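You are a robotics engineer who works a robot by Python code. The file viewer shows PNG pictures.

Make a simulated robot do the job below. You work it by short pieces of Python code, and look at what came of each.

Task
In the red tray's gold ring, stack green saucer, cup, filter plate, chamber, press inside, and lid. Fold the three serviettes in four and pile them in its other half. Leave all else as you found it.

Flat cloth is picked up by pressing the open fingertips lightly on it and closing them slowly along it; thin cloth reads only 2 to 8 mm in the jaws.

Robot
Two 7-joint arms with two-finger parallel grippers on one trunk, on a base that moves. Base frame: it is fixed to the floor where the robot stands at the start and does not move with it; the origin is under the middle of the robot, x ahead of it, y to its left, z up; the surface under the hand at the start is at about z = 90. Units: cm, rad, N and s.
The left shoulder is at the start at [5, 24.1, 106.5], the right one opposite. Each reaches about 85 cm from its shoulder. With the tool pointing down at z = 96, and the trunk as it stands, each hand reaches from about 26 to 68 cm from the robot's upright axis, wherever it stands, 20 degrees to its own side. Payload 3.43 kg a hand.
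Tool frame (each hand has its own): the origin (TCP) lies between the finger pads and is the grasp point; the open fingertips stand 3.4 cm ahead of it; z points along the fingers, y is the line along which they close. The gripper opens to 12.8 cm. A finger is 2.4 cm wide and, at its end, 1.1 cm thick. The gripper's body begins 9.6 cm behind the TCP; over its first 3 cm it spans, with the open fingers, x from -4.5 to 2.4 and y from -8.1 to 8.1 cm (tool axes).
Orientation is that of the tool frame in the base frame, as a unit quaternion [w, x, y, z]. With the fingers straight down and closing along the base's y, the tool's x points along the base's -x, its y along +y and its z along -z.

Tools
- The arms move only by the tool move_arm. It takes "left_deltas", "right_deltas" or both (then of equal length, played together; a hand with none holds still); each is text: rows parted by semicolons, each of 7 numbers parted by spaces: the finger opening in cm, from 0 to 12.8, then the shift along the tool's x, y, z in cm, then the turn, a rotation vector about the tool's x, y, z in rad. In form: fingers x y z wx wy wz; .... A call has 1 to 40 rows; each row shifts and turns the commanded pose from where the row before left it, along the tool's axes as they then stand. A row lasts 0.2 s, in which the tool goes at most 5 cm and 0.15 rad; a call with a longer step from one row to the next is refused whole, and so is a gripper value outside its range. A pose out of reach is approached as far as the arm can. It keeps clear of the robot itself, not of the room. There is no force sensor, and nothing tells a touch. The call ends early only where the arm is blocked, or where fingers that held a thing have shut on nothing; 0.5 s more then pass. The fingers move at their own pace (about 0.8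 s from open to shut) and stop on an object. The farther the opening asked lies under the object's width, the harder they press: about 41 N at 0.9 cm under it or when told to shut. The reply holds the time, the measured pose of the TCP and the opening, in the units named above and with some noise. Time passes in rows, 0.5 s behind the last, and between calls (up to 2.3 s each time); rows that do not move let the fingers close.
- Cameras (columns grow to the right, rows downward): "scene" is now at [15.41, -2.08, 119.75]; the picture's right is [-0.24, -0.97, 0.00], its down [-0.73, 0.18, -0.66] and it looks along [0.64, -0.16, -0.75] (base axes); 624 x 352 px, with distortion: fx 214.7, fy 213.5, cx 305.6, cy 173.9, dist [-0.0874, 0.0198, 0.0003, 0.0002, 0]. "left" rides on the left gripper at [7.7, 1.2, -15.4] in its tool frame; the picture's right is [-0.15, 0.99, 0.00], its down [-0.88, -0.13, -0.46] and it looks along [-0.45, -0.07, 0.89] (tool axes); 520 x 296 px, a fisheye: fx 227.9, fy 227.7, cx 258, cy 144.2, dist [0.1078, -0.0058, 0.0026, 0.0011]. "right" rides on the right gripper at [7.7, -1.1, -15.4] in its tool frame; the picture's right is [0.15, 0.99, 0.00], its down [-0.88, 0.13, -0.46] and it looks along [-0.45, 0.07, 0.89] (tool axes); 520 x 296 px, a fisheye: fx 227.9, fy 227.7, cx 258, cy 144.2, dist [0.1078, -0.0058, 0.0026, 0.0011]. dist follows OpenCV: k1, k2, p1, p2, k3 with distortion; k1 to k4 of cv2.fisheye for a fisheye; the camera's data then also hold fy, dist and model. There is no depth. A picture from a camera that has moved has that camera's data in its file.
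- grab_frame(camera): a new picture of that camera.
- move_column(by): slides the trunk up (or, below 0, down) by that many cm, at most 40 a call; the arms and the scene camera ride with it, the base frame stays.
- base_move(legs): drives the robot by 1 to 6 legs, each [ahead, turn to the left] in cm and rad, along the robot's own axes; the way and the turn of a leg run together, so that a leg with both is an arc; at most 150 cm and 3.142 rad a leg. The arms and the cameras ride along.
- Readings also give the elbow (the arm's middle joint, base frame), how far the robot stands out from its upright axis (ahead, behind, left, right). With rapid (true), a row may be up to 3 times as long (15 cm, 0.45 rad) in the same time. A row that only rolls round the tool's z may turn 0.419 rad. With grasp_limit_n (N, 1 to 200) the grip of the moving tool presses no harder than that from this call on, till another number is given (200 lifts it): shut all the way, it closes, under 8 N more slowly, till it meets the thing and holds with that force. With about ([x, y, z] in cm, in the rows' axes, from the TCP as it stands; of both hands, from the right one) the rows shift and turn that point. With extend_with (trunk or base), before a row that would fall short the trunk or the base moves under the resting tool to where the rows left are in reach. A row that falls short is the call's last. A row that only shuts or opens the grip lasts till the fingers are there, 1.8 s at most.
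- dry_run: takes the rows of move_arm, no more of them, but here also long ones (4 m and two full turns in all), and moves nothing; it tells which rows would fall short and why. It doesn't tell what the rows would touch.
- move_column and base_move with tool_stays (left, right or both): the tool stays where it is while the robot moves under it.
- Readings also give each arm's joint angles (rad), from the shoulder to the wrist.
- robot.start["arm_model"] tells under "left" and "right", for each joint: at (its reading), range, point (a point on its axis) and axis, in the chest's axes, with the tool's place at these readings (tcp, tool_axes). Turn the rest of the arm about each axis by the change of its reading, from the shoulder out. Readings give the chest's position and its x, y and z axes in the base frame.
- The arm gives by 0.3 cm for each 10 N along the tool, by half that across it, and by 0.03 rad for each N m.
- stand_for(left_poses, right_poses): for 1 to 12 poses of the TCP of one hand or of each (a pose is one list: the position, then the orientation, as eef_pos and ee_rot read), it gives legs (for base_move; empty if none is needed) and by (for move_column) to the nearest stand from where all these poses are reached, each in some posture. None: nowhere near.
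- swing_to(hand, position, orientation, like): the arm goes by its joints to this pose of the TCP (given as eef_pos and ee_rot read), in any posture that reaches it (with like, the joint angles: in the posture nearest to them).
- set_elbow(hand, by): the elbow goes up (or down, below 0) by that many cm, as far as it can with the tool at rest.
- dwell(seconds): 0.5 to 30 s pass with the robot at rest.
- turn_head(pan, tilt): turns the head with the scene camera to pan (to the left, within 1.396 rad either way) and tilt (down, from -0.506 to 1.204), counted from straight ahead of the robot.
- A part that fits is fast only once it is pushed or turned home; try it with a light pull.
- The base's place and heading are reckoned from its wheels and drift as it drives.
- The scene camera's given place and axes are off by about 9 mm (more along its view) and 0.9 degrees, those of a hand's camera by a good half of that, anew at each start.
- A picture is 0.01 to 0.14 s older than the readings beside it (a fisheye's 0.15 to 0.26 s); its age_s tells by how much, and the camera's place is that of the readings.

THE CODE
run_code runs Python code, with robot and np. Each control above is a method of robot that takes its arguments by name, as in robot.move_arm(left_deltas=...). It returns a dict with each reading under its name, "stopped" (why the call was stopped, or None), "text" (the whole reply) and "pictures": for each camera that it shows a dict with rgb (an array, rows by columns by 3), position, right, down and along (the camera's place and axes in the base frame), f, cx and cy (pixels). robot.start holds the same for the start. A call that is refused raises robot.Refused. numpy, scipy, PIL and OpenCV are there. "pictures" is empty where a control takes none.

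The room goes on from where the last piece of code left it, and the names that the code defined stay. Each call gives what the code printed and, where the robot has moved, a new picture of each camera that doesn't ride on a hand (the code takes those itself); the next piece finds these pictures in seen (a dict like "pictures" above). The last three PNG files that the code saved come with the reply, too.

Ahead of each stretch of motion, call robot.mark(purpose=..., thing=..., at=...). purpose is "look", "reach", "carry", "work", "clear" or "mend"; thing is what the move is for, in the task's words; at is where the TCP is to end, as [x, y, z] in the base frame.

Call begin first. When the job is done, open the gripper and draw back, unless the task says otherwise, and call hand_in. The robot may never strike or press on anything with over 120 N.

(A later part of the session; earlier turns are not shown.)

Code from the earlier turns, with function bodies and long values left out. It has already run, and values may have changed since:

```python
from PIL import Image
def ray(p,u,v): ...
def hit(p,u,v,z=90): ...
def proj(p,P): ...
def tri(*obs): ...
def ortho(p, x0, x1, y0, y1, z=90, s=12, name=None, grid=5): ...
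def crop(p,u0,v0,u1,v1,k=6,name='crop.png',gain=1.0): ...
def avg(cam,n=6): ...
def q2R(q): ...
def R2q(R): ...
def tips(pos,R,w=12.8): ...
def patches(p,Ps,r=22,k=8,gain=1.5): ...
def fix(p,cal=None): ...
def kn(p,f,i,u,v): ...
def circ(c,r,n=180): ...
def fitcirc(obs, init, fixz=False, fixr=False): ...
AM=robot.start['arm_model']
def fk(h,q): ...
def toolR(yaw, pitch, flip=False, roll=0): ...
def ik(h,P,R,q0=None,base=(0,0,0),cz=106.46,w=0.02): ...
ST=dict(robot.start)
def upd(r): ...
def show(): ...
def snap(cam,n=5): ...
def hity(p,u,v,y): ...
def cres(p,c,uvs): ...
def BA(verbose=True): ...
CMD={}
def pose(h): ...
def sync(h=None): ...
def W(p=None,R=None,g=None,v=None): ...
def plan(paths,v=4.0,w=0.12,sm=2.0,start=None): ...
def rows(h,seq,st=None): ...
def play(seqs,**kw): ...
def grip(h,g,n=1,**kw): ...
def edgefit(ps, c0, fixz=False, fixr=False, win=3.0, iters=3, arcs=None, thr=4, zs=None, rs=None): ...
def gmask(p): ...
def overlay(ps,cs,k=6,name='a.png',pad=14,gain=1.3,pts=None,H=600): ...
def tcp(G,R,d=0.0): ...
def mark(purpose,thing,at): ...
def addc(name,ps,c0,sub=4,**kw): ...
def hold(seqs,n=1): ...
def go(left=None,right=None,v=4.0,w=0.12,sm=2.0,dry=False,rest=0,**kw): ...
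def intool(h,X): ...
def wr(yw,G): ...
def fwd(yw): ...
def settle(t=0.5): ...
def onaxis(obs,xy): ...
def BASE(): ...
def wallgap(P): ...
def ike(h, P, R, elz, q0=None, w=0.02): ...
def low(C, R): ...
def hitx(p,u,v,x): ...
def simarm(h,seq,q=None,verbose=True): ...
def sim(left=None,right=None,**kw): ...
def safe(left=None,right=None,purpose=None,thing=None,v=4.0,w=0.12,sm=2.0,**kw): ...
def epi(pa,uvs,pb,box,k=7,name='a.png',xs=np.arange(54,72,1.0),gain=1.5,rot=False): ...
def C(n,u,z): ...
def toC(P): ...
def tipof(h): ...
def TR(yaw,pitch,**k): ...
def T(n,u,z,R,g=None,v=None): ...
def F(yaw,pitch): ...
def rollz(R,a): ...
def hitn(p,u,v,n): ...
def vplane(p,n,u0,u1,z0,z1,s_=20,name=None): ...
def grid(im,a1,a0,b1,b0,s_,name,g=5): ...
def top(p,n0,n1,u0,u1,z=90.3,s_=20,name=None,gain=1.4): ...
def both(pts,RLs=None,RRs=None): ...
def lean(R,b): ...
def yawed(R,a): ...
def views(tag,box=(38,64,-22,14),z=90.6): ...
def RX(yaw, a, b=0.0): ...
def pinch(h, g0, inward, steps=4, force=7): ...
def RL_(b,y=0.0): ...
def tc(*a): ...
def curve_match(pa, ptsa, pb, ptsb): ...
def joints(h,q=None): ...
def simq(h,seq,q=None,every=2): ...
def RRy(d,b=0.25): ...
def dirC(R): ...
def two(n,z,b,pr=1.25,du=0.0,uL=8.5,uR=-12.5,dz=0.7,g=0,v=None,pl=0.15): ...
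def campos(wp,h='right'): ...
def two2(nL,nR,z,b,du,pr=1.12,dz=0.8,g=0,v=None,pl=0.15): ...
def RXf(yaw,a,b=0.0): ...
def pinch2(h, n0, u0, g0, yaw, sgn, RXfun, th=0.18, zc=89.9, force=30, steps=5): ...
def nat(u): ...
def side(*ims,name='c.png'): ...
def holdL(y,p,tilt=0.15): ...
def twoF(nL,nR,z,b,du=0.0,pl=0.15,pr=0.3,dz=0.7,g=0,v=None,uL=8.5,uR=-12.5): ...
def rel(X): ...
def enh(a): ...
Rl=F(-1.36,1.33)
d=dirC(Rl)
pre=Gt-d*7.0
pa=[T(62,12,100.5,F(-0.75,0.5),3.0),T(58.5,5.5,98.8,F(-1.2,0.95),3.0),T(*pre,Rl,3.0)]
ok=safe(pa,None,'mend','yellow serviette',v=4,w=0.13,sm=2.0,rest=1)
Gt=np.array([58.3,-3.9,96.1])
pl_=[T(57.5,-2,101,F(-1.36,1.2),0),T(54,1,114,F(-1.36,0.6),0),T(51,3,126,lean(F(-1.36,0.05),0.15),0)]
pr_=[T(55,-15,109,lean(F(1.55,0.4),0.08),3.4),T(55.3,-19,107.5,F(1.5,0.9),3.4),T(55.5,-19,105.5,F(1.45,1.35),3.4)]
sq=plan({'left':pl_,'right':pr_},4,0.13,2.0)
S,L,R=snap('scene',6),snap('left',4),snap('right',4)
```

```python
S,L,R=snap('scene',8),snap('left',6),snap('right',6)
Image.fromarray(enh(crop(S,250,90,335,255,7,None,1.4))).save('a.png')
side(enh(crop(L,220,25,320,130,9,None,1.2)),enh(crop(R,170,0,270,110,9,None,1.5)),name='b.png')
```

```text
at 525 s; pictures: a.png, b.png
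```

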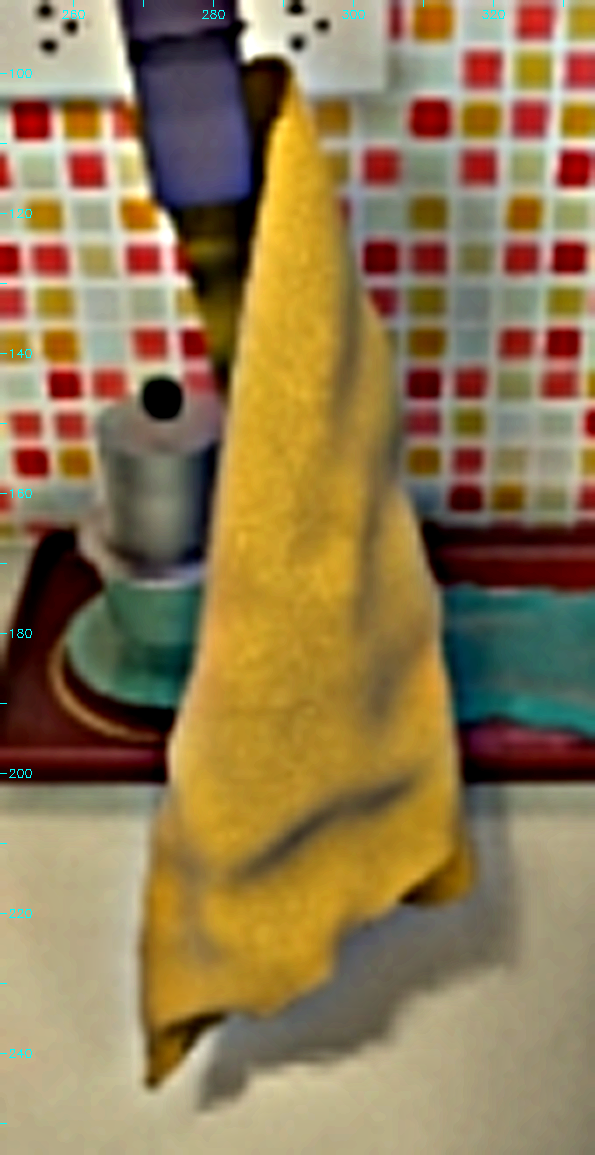

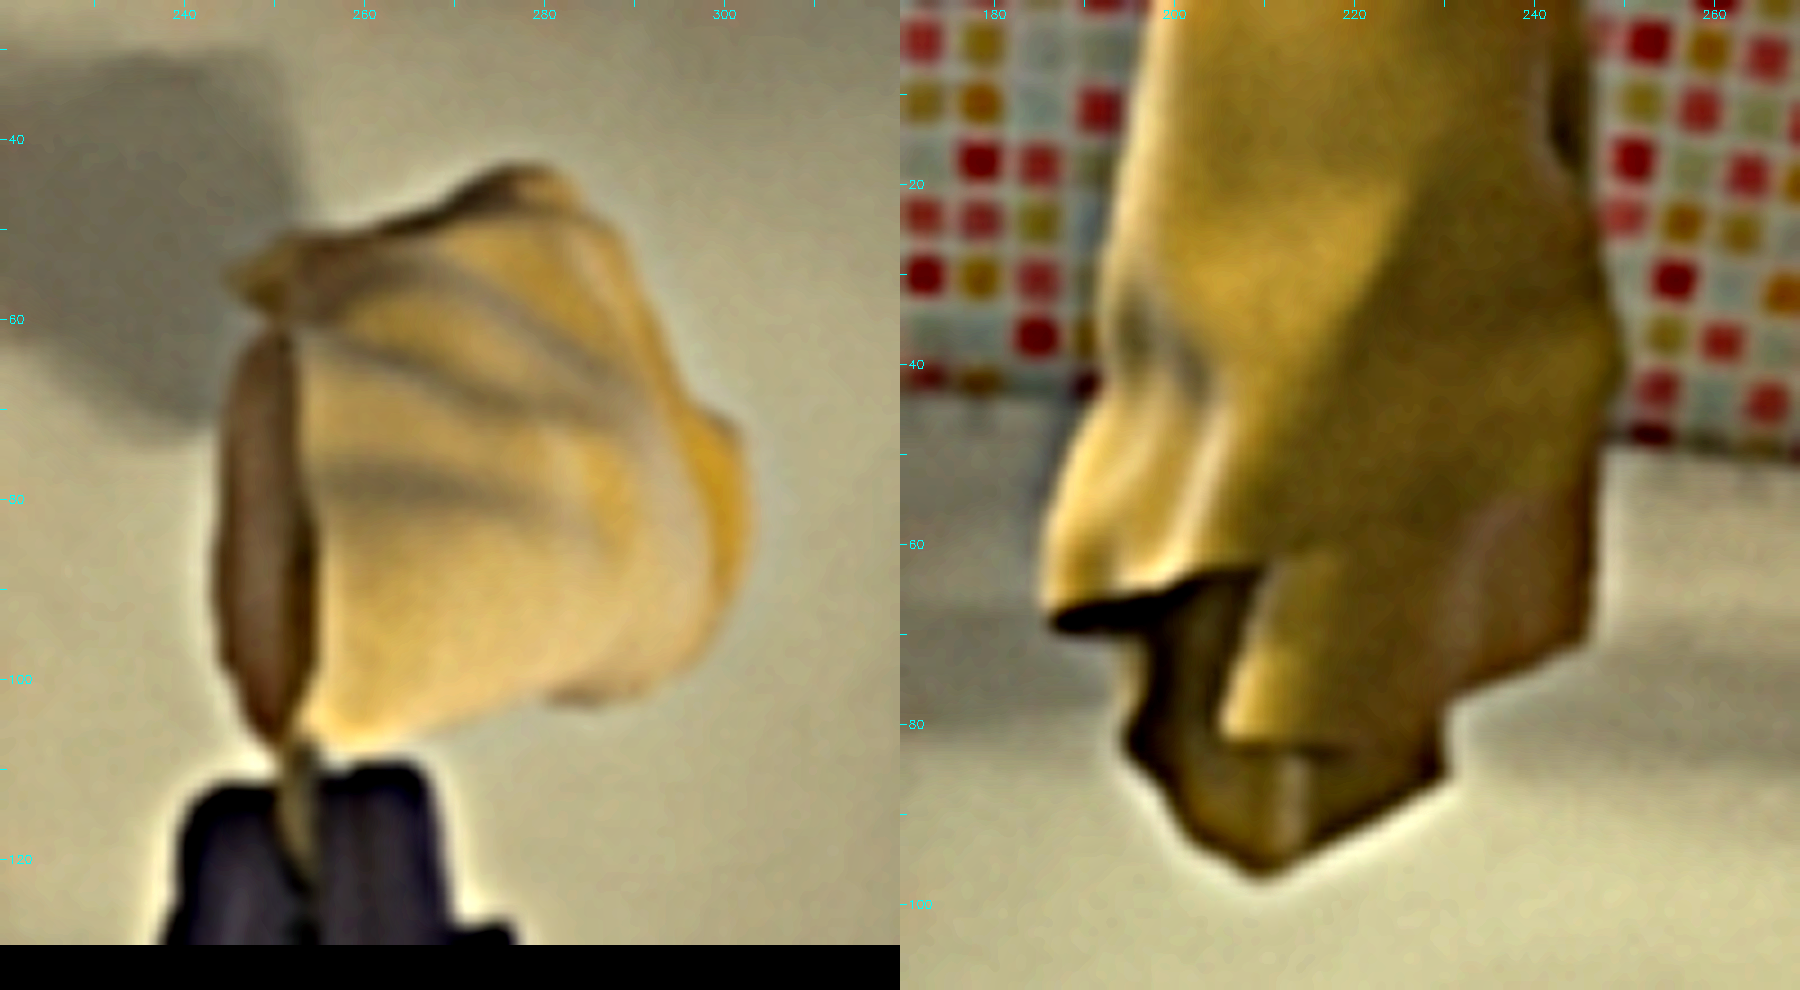

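```python
pa=[T(50.5,3,126.3,lean(F(-0.2,0),0.12),0),T(50,3,126.3,lean(F(1.05,0),0.08),0)]
print(safe(pa,None,'mend','yellow serviette',v=4,w=0.15,sm=3.0,rest=3))
settle(1.0)
S,L,R=snap('scene',6),snap('left',6),snap('right',6)
Image.fromarray(enh(crop(S,235,90,330,275,6,None,1.4))).save('a.png')
side(enh(crop(L,200,25,320,130,8,None,1.2)),enh(crop(R,160,0,280,120,8,None,1.5)),name='b.png')
```

```text
left maxerr 0.01 gap min 29.2 end 33.4 elbow [ 36.  17. 146.] q [ 2.44 -0.01 -2.15  0.91 -0.63  1.7   1.79] margins [0.52 0.39 0.42 0.88 1.88 0.29 1.21]
20 rows: every row is in reach
left n 23 at [ 56.92  -5.19 129.77] err [0.12 0.1  0.08] rot err 0.005 w 0.19 elbow [35.7, 17.0, 146.0]
True
at 532 s; pictures: scene, a.png, b.png
```

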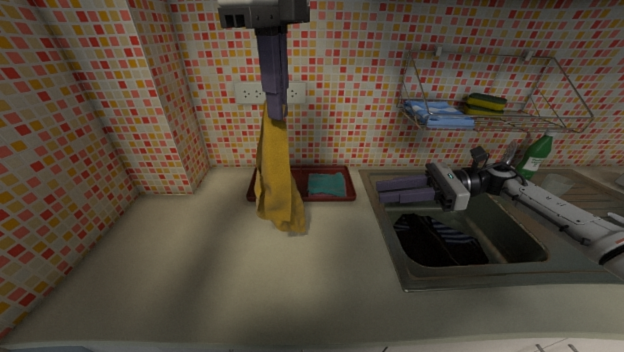

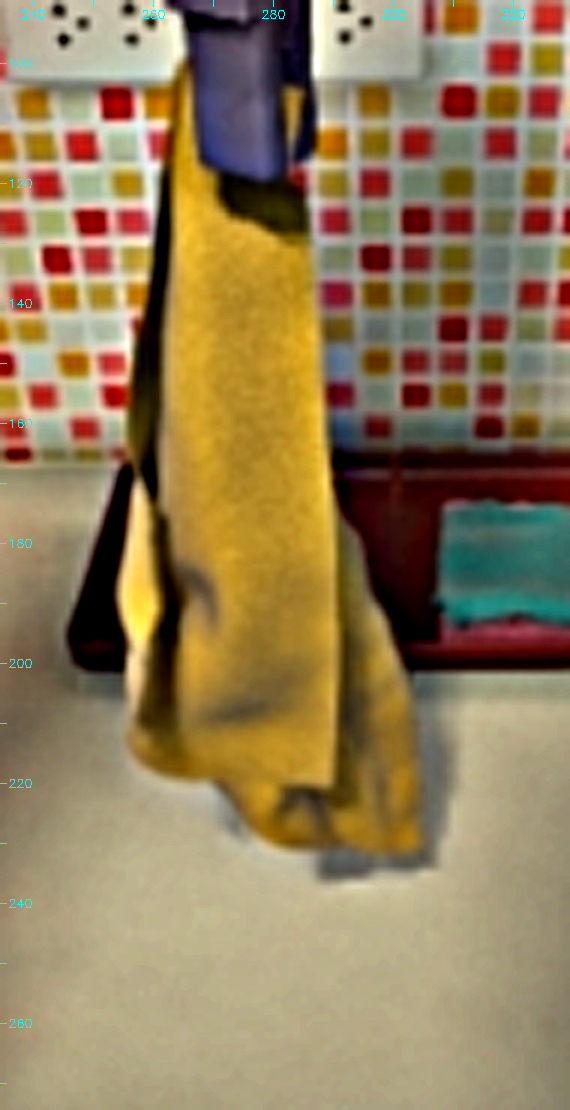

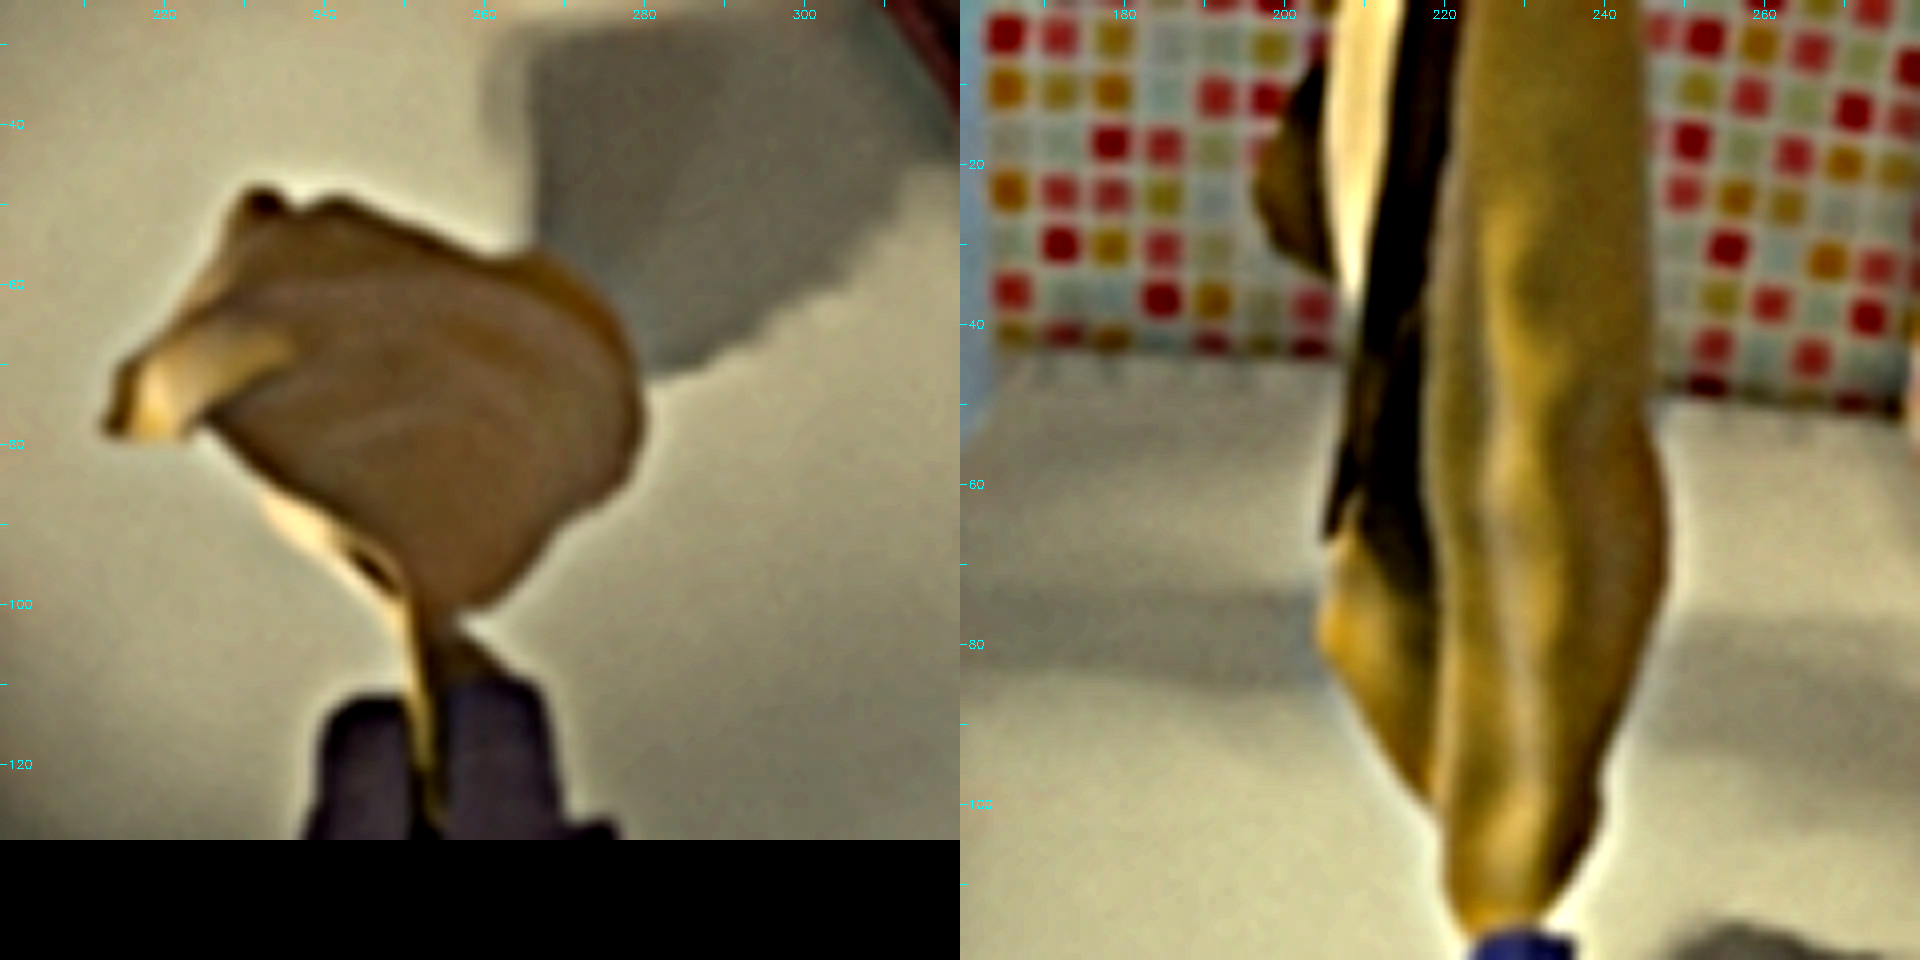

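```python
X,res=tri((S,290,221),(R,205,67.5));E=toC(X);print('E2',E.round(1),res,proj(L,[X]).round(0))
print(curve_match(S,[(290,210),(290,195),(289.5,180),(288,150)],R,[(205,67.5),(207,55),(209,40),(212,20),(214,0)]))
for px in [(280,220),(270,219.5),(262,218),(256,213)]: print(px,hitn(S,*px,E[0]).round(1))
def twoG(nL,nR,z,b,du=0.0,pl=1.15,pr=0.3,dz=0.0,g=0,v=None,uL=8.0,uR=-12.5,yl=-1.5):
    return T(nL,uL+du,z-dz,lean(TR(yl,pl),b),g,v),T(nR,uR+du,z,lean(F(1.52,pr),b),g,v)
for du,pl in ((0,1.15),(-4,1.15),(-4,0.95)):
    print('---',du,pl)
    ws=[twoG(61,61,119.5,0.3,du,pl),twoG(60,60,114,0.3,du,pl),twoG(49.5,49.5,105,0.2,du,pl),twoG(38,38,97.3,0.1,du,pl),twoG(44,44,100,0,du,pl),twoG(52,52,98,-0.1,du,min(pl,1.1)),twoG(55,55,92.8,-0.2,du,min(pl,1.05))]
    pa=[T(55,5+du/2,123,lean(TR(-1.8,0.5),0.2))]+[w_[0] for w_ in ws]
    simq('left',plan({'left':pa},3,0.13,2)['left'],every=6);print(sim(pa,None,v=3,w=0.13,sm=2))
```

```text
E2 [ 49.    1.9 102.7] [0.01, 0.01] [[246.  90.]]
(290, 210) [ 49.3   1.8 105.8] 0.0 [208.  50.]
(290, 195) [ 49.7   1.7 109.7] 0.01 [211.  26.]
(289.5, 180) [ 49.8   1.6 113.4] 0.02 [214.   1.]
(288, 150) [ 51.2   1.5 116.2] 2.82 [214.   0.]
None
(280, 220) [ 49.    4.1 103. ]
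(270, 219.5) [ 49.    6.3 103.2]
(262, 218) [ 49.    8.  103.7]
(256, 213) [ 49.    9.1 105.2]
--- 0 1.15
0 [ 2.44  0.01 -2.14  0.92 -0.62  1.68  1.8 ] el [ 26.  23. 146.] clear 55.9 err 0.0
6 [ 2.21  0.5  -2.07  1.19 -0.44  1.19  1.81] el [ 28.  38. 139.] clear 49.0 err 0.0
12 [ 1.79  0.82 -1.89  1.36 -0.21  0.87  1.41] el [ 27.  45. 127.] clear 33.6 err 0.0
18 [ 1.66  1.11 -2.01  1.89 -0.28  0.6   1.34] el [ 21.  51. 123.] clear 22.8 err 0.0
24 [ 1.64  1.   -2.05  1.73 -0.22  0.71  1.45] el [ 23.  49. 123.] clear 20.8 err 0.0
29 [ 1.5   0.63 -2.05  1.1  -0.14  1.02  1.52] el [ 31.  41. 120.] clear 16.3 err 0.0
left maxerr 0.02 gap min 3.2 end 14.6 elbow [ 43.  35. 120.] q [ 1.5   0.63 -2.05  1.1  -0.14  1.02  1.52] margins [0.53 0.41 0.42 0.49 2.24 0.33 1.13]
False
--- -4 1.15
0 [ 2.43  0.01 -2.14  0.92 -0.62  1.68  1.8 ] el [ 26.  23. 146.] clear 55.9 err 0.0
6 [ 2.21  0.45 -2.06  1.18 -0.44  1.16  1.84] el [ 29.  36. 139.] clear 49.2 err 0.0
12 [ 1.77  0.75 -1.87  1.39 -0.24  0.78  1.46] el [ 29.  44. 127.] clear 33.6 err 0.0
18 [ 1.64  1.02 -1.99  1.92 -0.3   0.49  1.4 ] el [ 23.  50. 123.] clear 22.8 err 0.0
24 [ 1.62  0.92 -2.02  1.76 -0.23  0.61  1.5 ] el [ 25.  48. 123.] clear 20.8 err 0.0
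29 [ 1.49  0.57 -2.03  1.12 -0.16  0.94  1.56] el [ 32.  39. 120.] clear 16.3 err 0.0
left maxerr 0.02 gap min 4.7 end 16.2 elbow [ 44.  33. 120.] q [ 1.49  0.57 -2.03  1.12 -0.16  0.94  1.56] margins [0.53 0.41 0.42 0.46 2.24 0.33 1.11]
False
--- -4 0.95
0 [ 2.43  0.01 -2.14  0.92 -0.62  1.68  1.8 ] el [ 26.  23. 146.] clear 55.9 err 0.0
6 [ 2.22  0.45 -2.08  1.19 -0.46  1.14  1.87] el [ 28.  36. 140.] clear 49.5 err 0.0
12 [ 1.96  0.75 -2.05  1.57 -0.41  0.66  1.71] el [ 27.  44. 131.] clear 35.8 err 0.0
18 [ 1.94  0.94 -2.28  2.07 -0.54  0.34  1.77] el [ 24.  48. 129.] clear 25.6 err 0.0
24 [ 1.77  0.76 -2.12  1.63 -0.35  0.67  1.75] el [ 28.  44. 126.] clear 24.4 err 0.0
28 [ 1.55  0.54 -2.06  1.13 -0.25  0.93  1.67] el [ 33.  38. 121.] clear 18.5 err 0.0
left maxerr 0.02 gap min 6.7 end 17.0 elbow [ 44.  32. 121.] q [ 1.55  0.54 -2.06  1.13 -0.25  0.93  1.67] margins [0.53 0.41 0.24 0.38 2.24 0.33 1.11]
False
at 532 s; pictures: none, as the robot has not moved
```

```python
pa=[T(52,2,126.8,lean(TR(-1.9,0.5),0.08),0),T(53,1,127.3,lean(TR(-1.75,1.05),0.03),0)]
simq('left',plan({'left':pa},3,0.13,2)['left'],every=4)
ok=safe(pa,None,'mend','yellow serviette',v=3,w=0.13,sm=3.0,rest=3);print(ok)
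settle(1.0)
S,L,R=snap('scene',6),snap('left',6),snap('right',6)
Image.fromarray(enh(crop(S,245,90,340,265,6,None,1.4))).save('a.png')
side(enh(crop(L,180,0,340,130,6,None,1.2)),enh(crop(R,170,0,290,120,8,None,1.5)),name='b.png')
```

```text
0 [ 2.43  0.   -2.14  0.9  -0.62  1.7   1.79] el [ 26.  22. 146.] clear 55.8 err 0.0
4 [ 2.29  0.18 -2.06  0.84 -0.43  1.63  1.84] el [ 29.  28. 142.] clear 52.5 err 0.0
8 [ 2.13  0.43 -1.95  1.   -0.21  1.4   1.85] el [ 30.  35. 138.] clear 47.6 err 0.0
10 [ 2.07  0.49 -1.92  1.05 -0.16  1.34  1.84] el [ 30.  37. 136.] clear 46.0 err 0.0
left maxerr 0.01 gap min 18.4 end 18.4 elbow [ 42.  31. 136.] q [ 2.07  0.49 -1.92  1.05 -0.15  1.34  1.84] margins [0.53 0.4  0.42 0.8  2.24 0.31 1.14]
12 rows: every row is in reach
left n 15 at [ 60.77  -4.75 129.09] err [0.13 0.15 0.08] rot err 0.009 w 0.19 elbow [41.9, 31.2, 136.0]
True
at 538 s; pictures: scene, a.png, b.png
```

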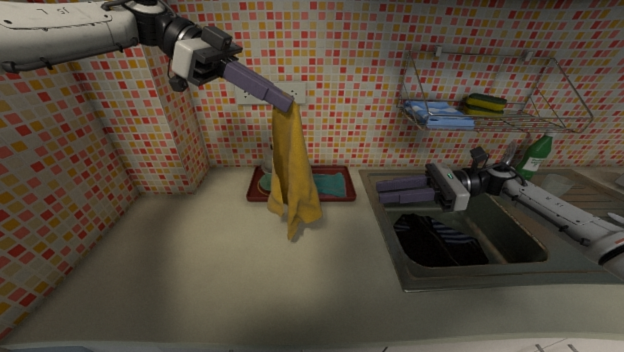

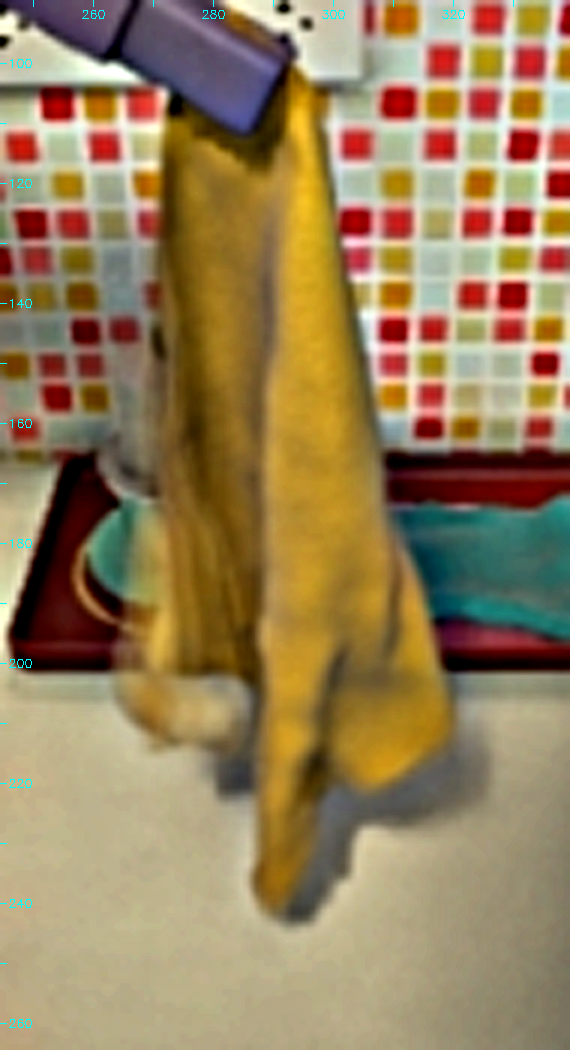

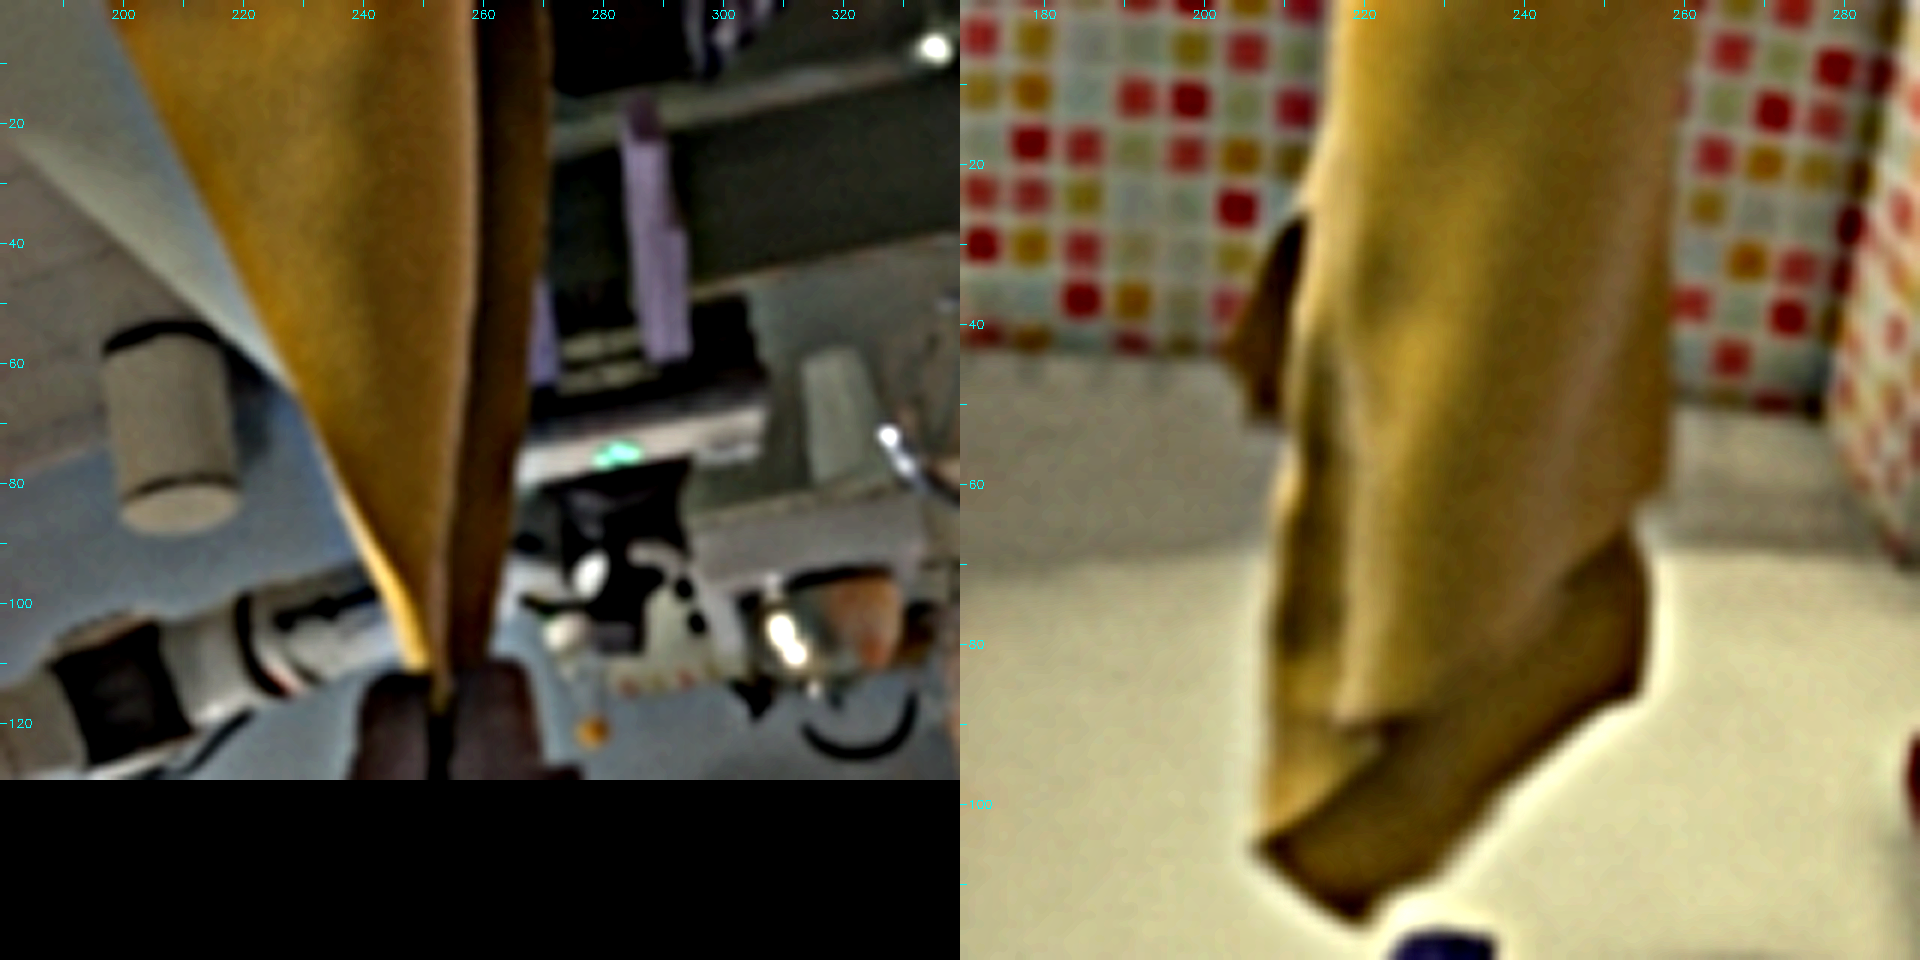

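```python
S,L,R=snap('scene',6),snap('left',6),snap('right',6)
Image.fromarray(enh(crop(S,245,90,340,265,7,None,1.4))).save('a.png')
side(crop(L,120,0,380,130,4,None,1.3),enh(crop(R,170,0,290,120,8,None,1.5)),name='b.png')
```

```text
at 540 s; pictures: a.png, b.png
```

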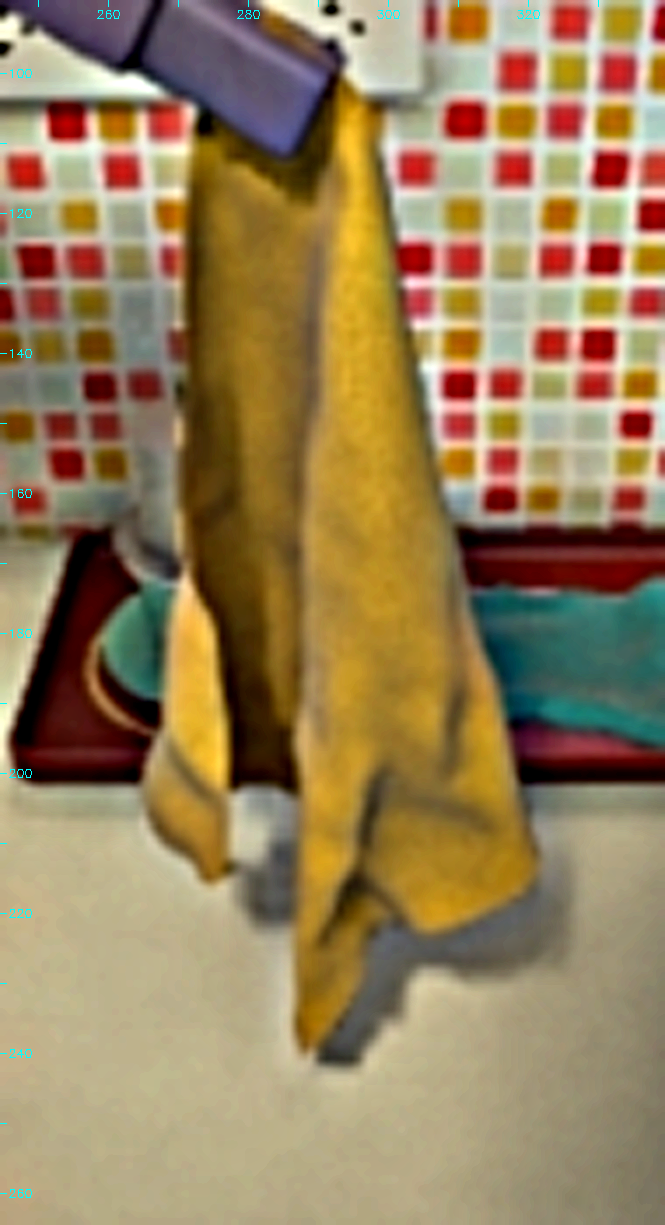

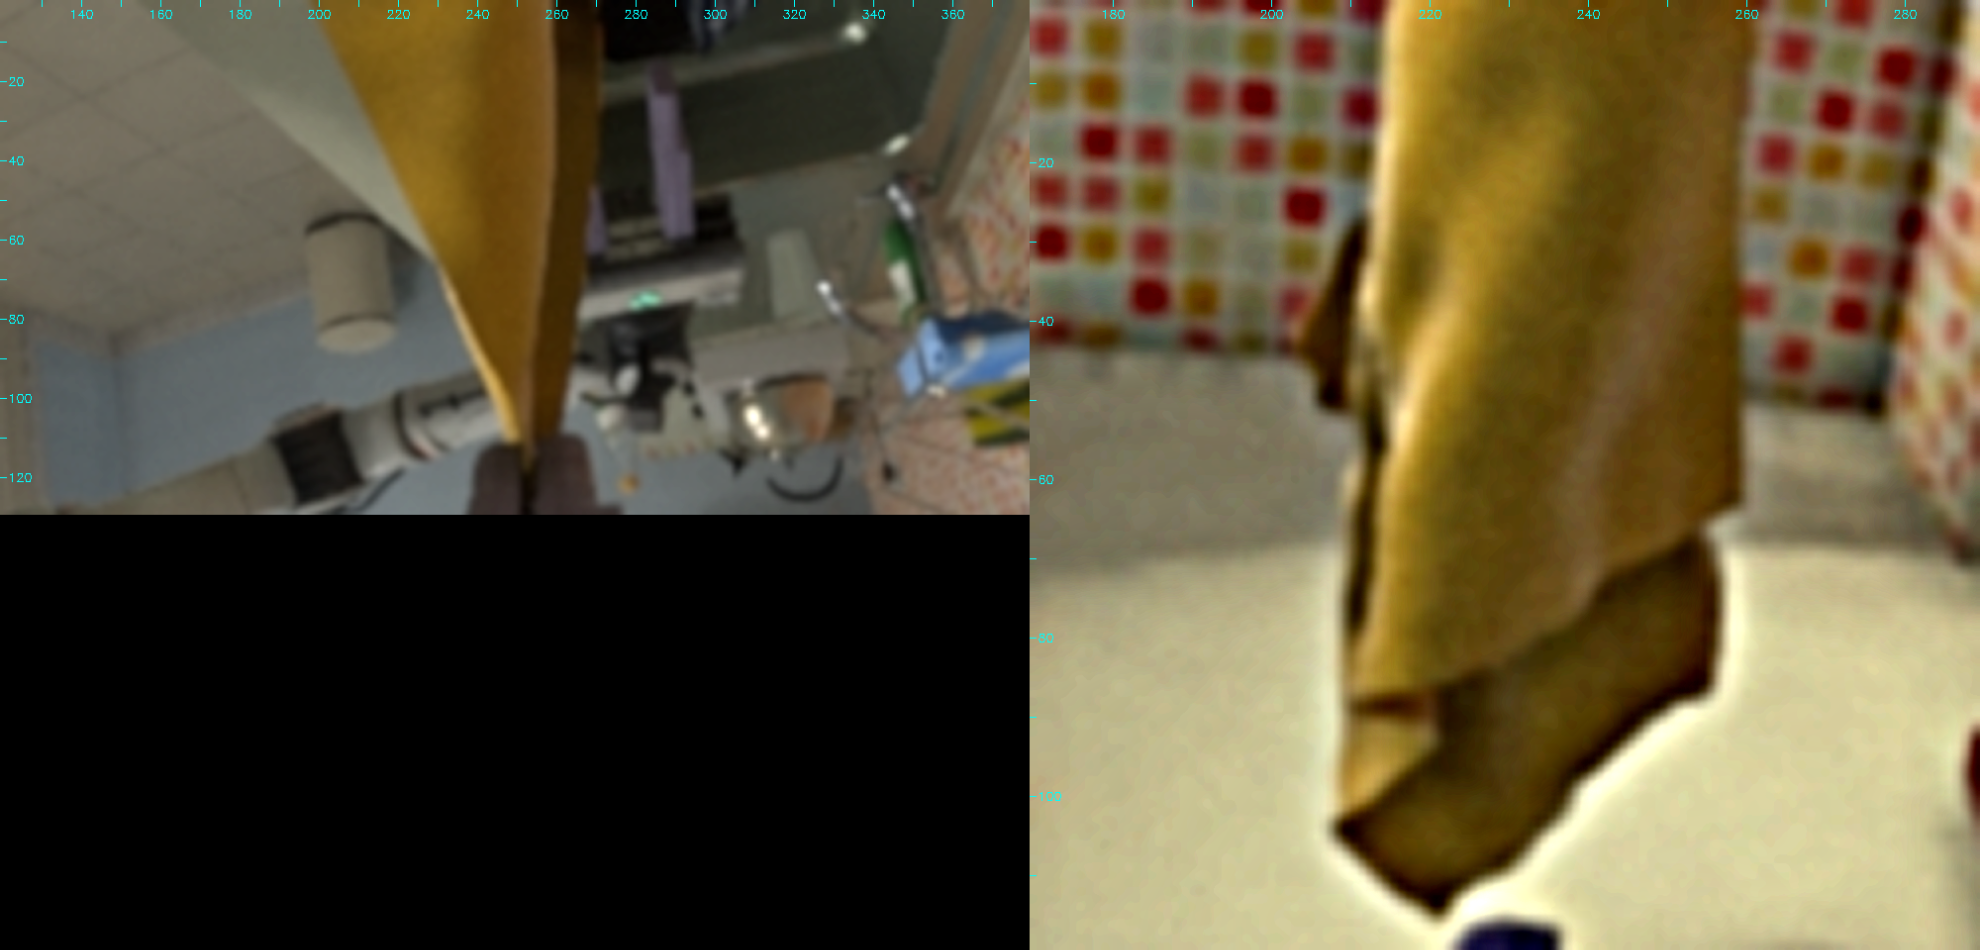

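```python
for nm,obs in [('E',((S,274.5,215.5),(R,207,51))),('E b',((S,277,211),(R,211,51))),('bulge',((S,265,203),(R,204,43))),('bulge2',((S,277,200),(R,204,43))),('bulge3',((S,277,211),(R,204,43))),('near-right fold',((S,304,223),(R,210,88))),('lobe',((S,288,240),(R,208,104))),('lobe b',((S,288,240),(R,221,114))),('right',((S,321,213),(R,228,83))),('up',((S,272,172),(R,211,28)))]:
    X,res=tri(*obs);print(nm,toC(X).round(1),res)
S,R=snap('scene',14),snap('right',14)
side(enh(crop(S,258,150,298,225,14,None,1.3)),enh(crop(R,195,10,225,65,18,None,1.8)),name='a.png')
```

```text
E [ 48.9   5.2 104.6] [0.02, 0.02]
E b [ 49.8   4.7 104.9] [0.16, 0.16]
bulge [ 49.    6.7 106.6] [1.27, 1.27]
bulge2 [ 49.2   4.2 107.3] [1.22, 1.22]
bulge3 [ 48.5   4.5 106.3] [0.11, 0.11]
near-right fold [ 50.2  -1.2 100.6] [0.08, 0.08]
lobe [49.6  2.7 95.2] [0.04, 0.04]
lobe b [52.   3.1 92.6] [0.27, 0.27]
right [ 52.4  -4.9 102.8] [0.78, 0.78]
up [ 51.    4.7 111.3] [2.87, 2.87]
at 540 s; pictures: a.png
```

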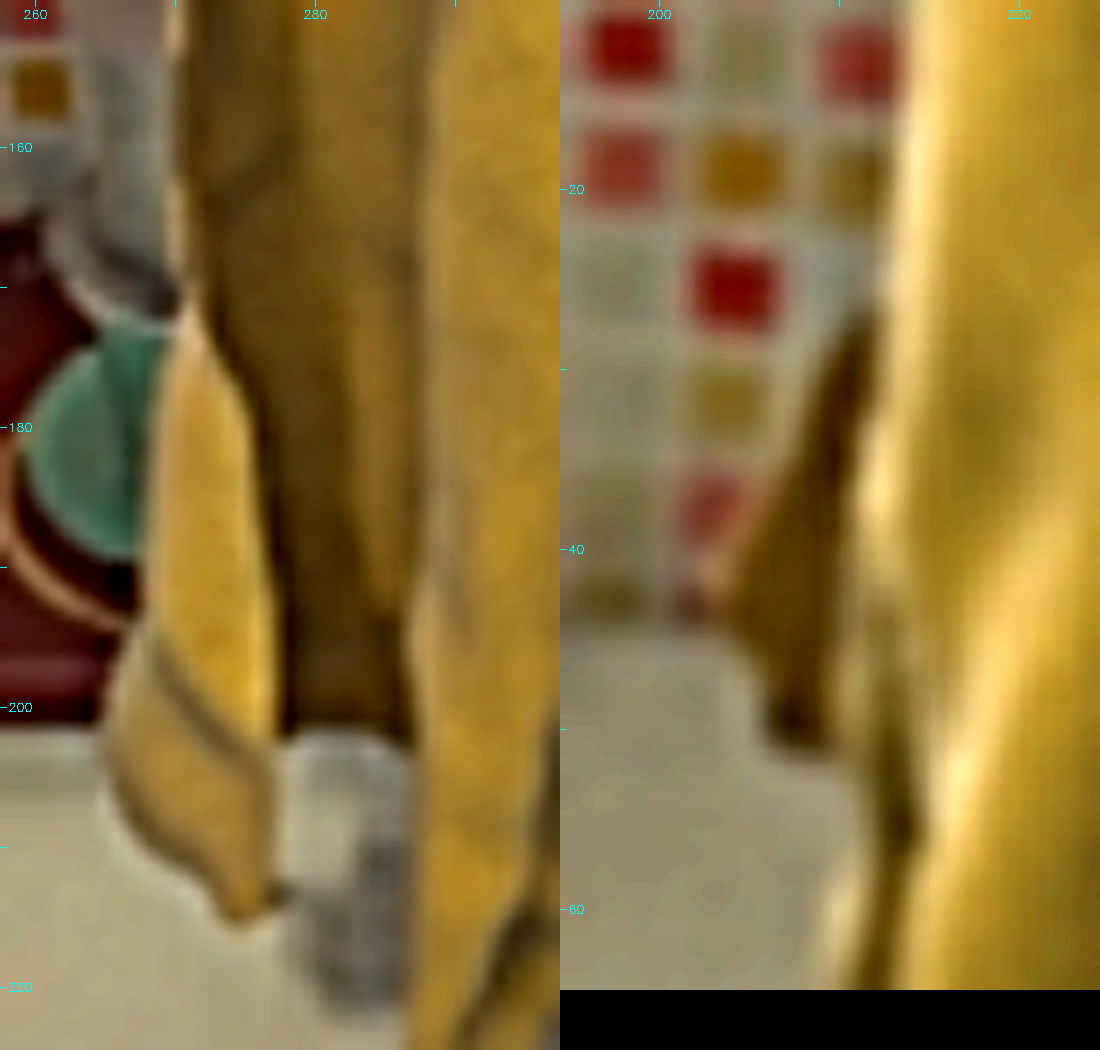

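```python
pre=[T(54,1.5,127.3,TR(-1.35,1.5)),T(55,2,127.3,TR(-0.8,1.68))]
sq=plan({'left':pre},3,0.12,2)['left'];q1=simq('left',sq,every=2)
j=joints('left',q1);fa=j[5]-j[3];print('forearm',np.round(j[3:6],1),np.arctan2(fa[1],fa[0]),np.arccos(-fa[2]/np.linalg.norm(fa)))
print(AM['left']['range'])
```

```text
0 [ 2.07  0.52 -1.92  1.1  -0.14  1.3   1.84] el [ 30.  38. 136.] clear 45.8 err 0.0
2 [ 2.04  0.68 -1.9   1.33 -0.09  1.03  1.82] el [ 28.  42. 134.] clear 43.9 err 0.0
4 [ 1.95  0.83 -1.84  1.57 -0.01  0.74  1.76] el [ 26.  46. 131.] clear 40.9 err 0.0
6 [ 1.85  0.94 -1.76  1.8   0.07  0.41  1.65] el [ 24.  48. 128.] clear 38.1 err 0.0
8 [ 1.69  1.   -1.6   2.02  0.1   0.01  1.54] el [ 23.  49. 125.] clear 35.4 err 0.0
10 [ 1.46  0.98 -1.39  2.17  0.01 -0.36  1.52] el [ 24.  49. 121.] clear 31.8 err 0.0
11 [ 1.44  0.97 -1.37  2.19 -0.02 -0.42  1.53] el [ 24.  49. 121.] clear 31.3 err 0.0
forearm [[ 24.1  48.5 120.9]
 [ 29.3  40.3 122. ]
 [ 36.3  21.3 124.4]] -1.150486331596216 1.6867698843800845
[[-1.15192, 2.96706], [-0.40143, 2.56563], [-2.56563, 2.56563], [0.03491, 2.51327], [-2.86234, 2.86234], [-2.00713, 2.00713], [-3.00197, 3.00197]]
at 540 s; pictures: none, as the robot has not moved
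```

```python
def yl(R,a): return yawed(R,a)
e=twoF(61,61,119.5,0.3,dz=0)
spl=[T(58,0.5,127,TR(-1.3,1.25)),T(62,1,126.5,TR(-0.75,1.3)),T(63,2.5,125.5,TR(-0.1,1.15)),T(62.5,5.5,123,lean(TR(0.7,0.5),0.15)),e[0]]
lay=[twoF(60,60,114,0.3)[0],twoF(49.5,49.5,105,0.2)[0],T(38.5,8.5,96.3,lean(F(-1.7,0.15),0.1)),twoF(45,45,100,0)[0],twoF(56,56,92.5,-0.25)[0]]
q=simq('left',plan({'left':spl+lay},3.5,0.13,2)['left'],every=2)
print(sim(spl+lay,None,v=3.5,w=0.13,sm=2));r=go(spl,None,3.5,0.13,2.0,dry=True);r=go(spl+lay,None,3.5,0.13,2.0,dry=True)
```

```text
0 [ 2.08  0.51 -1.93  1.09 -0.15  1.29  1.85] el [ 30.  38. 136.] clear 46.0 err 0.0
2 [ 2.09  0.62 -1.95  1.29 -0.14  1.    1.92] el [ 28.  41. 135.] clear 45.4 err 0.0
4 [ 2.12  0.71 -1.99  1.5  -0.14  0.65  2.01] el [ 27.  43. 135.] clear 45.2 err 0.0
6 [ 2.25  0.71 -2.14  1.7  -0.18  0.27  2.19] el [ 25.  43. 138.] clear 44.6 err 0.0
8 [ 2.47  0.56 -2.39  1.85 -0.11 -0.1   2.38] el [ 23.  39. 143.] clear 44.0 err 0.0
10 [ 2.59  0.37 -2.46  1.91  0.48 -0.35  2.11] el [ 22.  34. 147.] clear 44.7 err 0.0
12 [ 2.7   0.13 -2.51  1.88  0.89 -0.49  2.08] el [ 20.  27. 150.] clear 45.8 err 0.0
14 [ 2.75 -0.06 -2.52  1.76  1.41 -0.58  1.88] el [ 18.  21. 151.] clear 47.3 err 0.0
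16 [ 2.69 -0.1  -2.47  1.58  1.8  -0.77  1.66] el [ 20.  20. 150.] clear 49.8 err 0.0
18 [ 2.59 -0.13 -2.42  1.35  2.02 -1.01  1.57] el [ 22.  19. 148.] clear 52.2 err 0.0
20 [ 2.47 -0.19 -2.41  1.06  2.17 -1.26  1.53] el [ 25.  17. 146.] clear 54.3 err 0.0
22 [ 2.41 -0.17 -2.41  0.93  2.27 -1.36  1.61] el [ 26.  17. 145.] clear 54.6 err 0.0
24 [ 2.39 -0.1  -2.4   0.93  2.35 -1.35  1.76] el [ 27.  20. 145.] clear 54.6 err 0.0
26 [ 2.39 -0.01 -2.4   0.98  2.43 -1.31  1.91] el [ 27.  22. 145.] clear 54.7 err 0.0
28 [ 2.4   0.09 -2.4   1.06  2.5  -1.23  2.07] el [ 27.  26. 145.] clear 54.9 err 0.0
30 [ 2.4   0.17 -2.43  1.21  2.52 -1.09  2.2 ] el [ 27.  28. 145.] clear 52.1 err 0.0
32 [ 2.42  0.21 -2.47  1.45  2.48 -0.92  2.29] el [ 26.  29. 145.] clear 46.6 err 0.0
34 [ 2.47  0.23 -2.52  1.69  2.46 -0.79  2.39] el [ 25.  30. 146.] clear 42.4 err 0.0
36 [ 2.46  0.25 -2.52  1.89  2.36 -0.68  2.48] el [ 25.  31. 146.] clear 38.4 err 0.0
38 [ 2.43  0.26 -2.52  2.05  2.24 -0.6   2.56] el [ 26.  31. 145.] clear 34.5 err 0.0
40 [ 2.36  0.29 -2.49  1.93  2.33 -0.72  2.5 ] el [ 27.  32. 143.] clear 34.7 err 0.0
42 [ 2.17  0.26 -2.43  1.57  2.45 -0.94  2.36] el [ 31.  31. 139.] clear 33.9 err 0.0
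44 [ 1.9   0.15 -2.38  1.07  2.53 -1.2   2.16] el [ 35.  27. 131.] clear 29.9 err 0.0
46 [ 1.72  0.04 -2.37  0.68  2.56 -1.39  2.03] el [ 36.  24. 126.] clear 27.7 err 0.0
left maxerr 0.02 gap min 12.1 end 31.6 elbow [ 46.  17. 126.] q [ 1.72  0.04 -2.37  0.68  2.56 -1.39  2.03] margins [0.22 0.2  0.04 0.46 0.3  0.61 0.44]
True
31 rows: every row is in reach
47 rows: every row is in reach
at 540 s; pictures: scene
```

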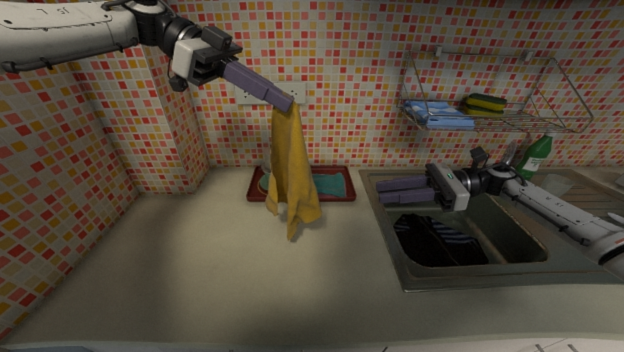

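```python
pl_=[T(60,0.7,127.0,TR(-1.12,1.27),0)];pr_=[T(51.3,-9.5,106.5,F(1.25,1.48),3.0)]
print(safe(pl_,pr_,'mend','yellow serviette',v=2.5,w=0.1,sm=3.0,rest=3))
settle(1.0)
print(np.round(ST['left_joint angles'],2))
S,L,R=snap('scene',6),snap('left',3),snap('right',6)
Image.fromarray(enh(crop(S,255,95,345,235,8,None,1.4))).save('a.png')
Image.fromarray(enh(crop(R,200,0,350,170,6,None,1.5))).save('b.png')
```

```text
left maxerr 0.01 gap min 12.3 end 12.3 elbow [ 38.  38. 136.] q [ 2.17  0.72 -2.06  1.6  -0.17  0.43  2.11] margins [0.79 0.9  0.51 0.91 2.69 0.69 0.89]
right maxerr 0.02 gap min 103.6 end 105.9 elbow [ 17. -54. 112.] q [ 0.77  1.07 -0.99  1.77 -0.43  0.64 -1.58] margins [1.92 1.34 1.52 0.75 2.34 0.74 1.43]
10 rows: every row is in reach
left n 13 at [ 65.76  -5.63 128.07] err [0.1  0.23 0.06] rot err 0.007 w 0.19 elbow [38.3, 37.8, 136.3]
right n 13 at [ 55.27 -20.95 106.91] err [ 0.07 -0.02  0.1 ] rot err 0.006 w 3.04 elbow [17.5, -53.8, 111.8]
True
[ 2.19  0.72 -2.08  1.6  -0.14  0.43  2.09]
at 545 s; pictures: scene, a.png, b.png
```

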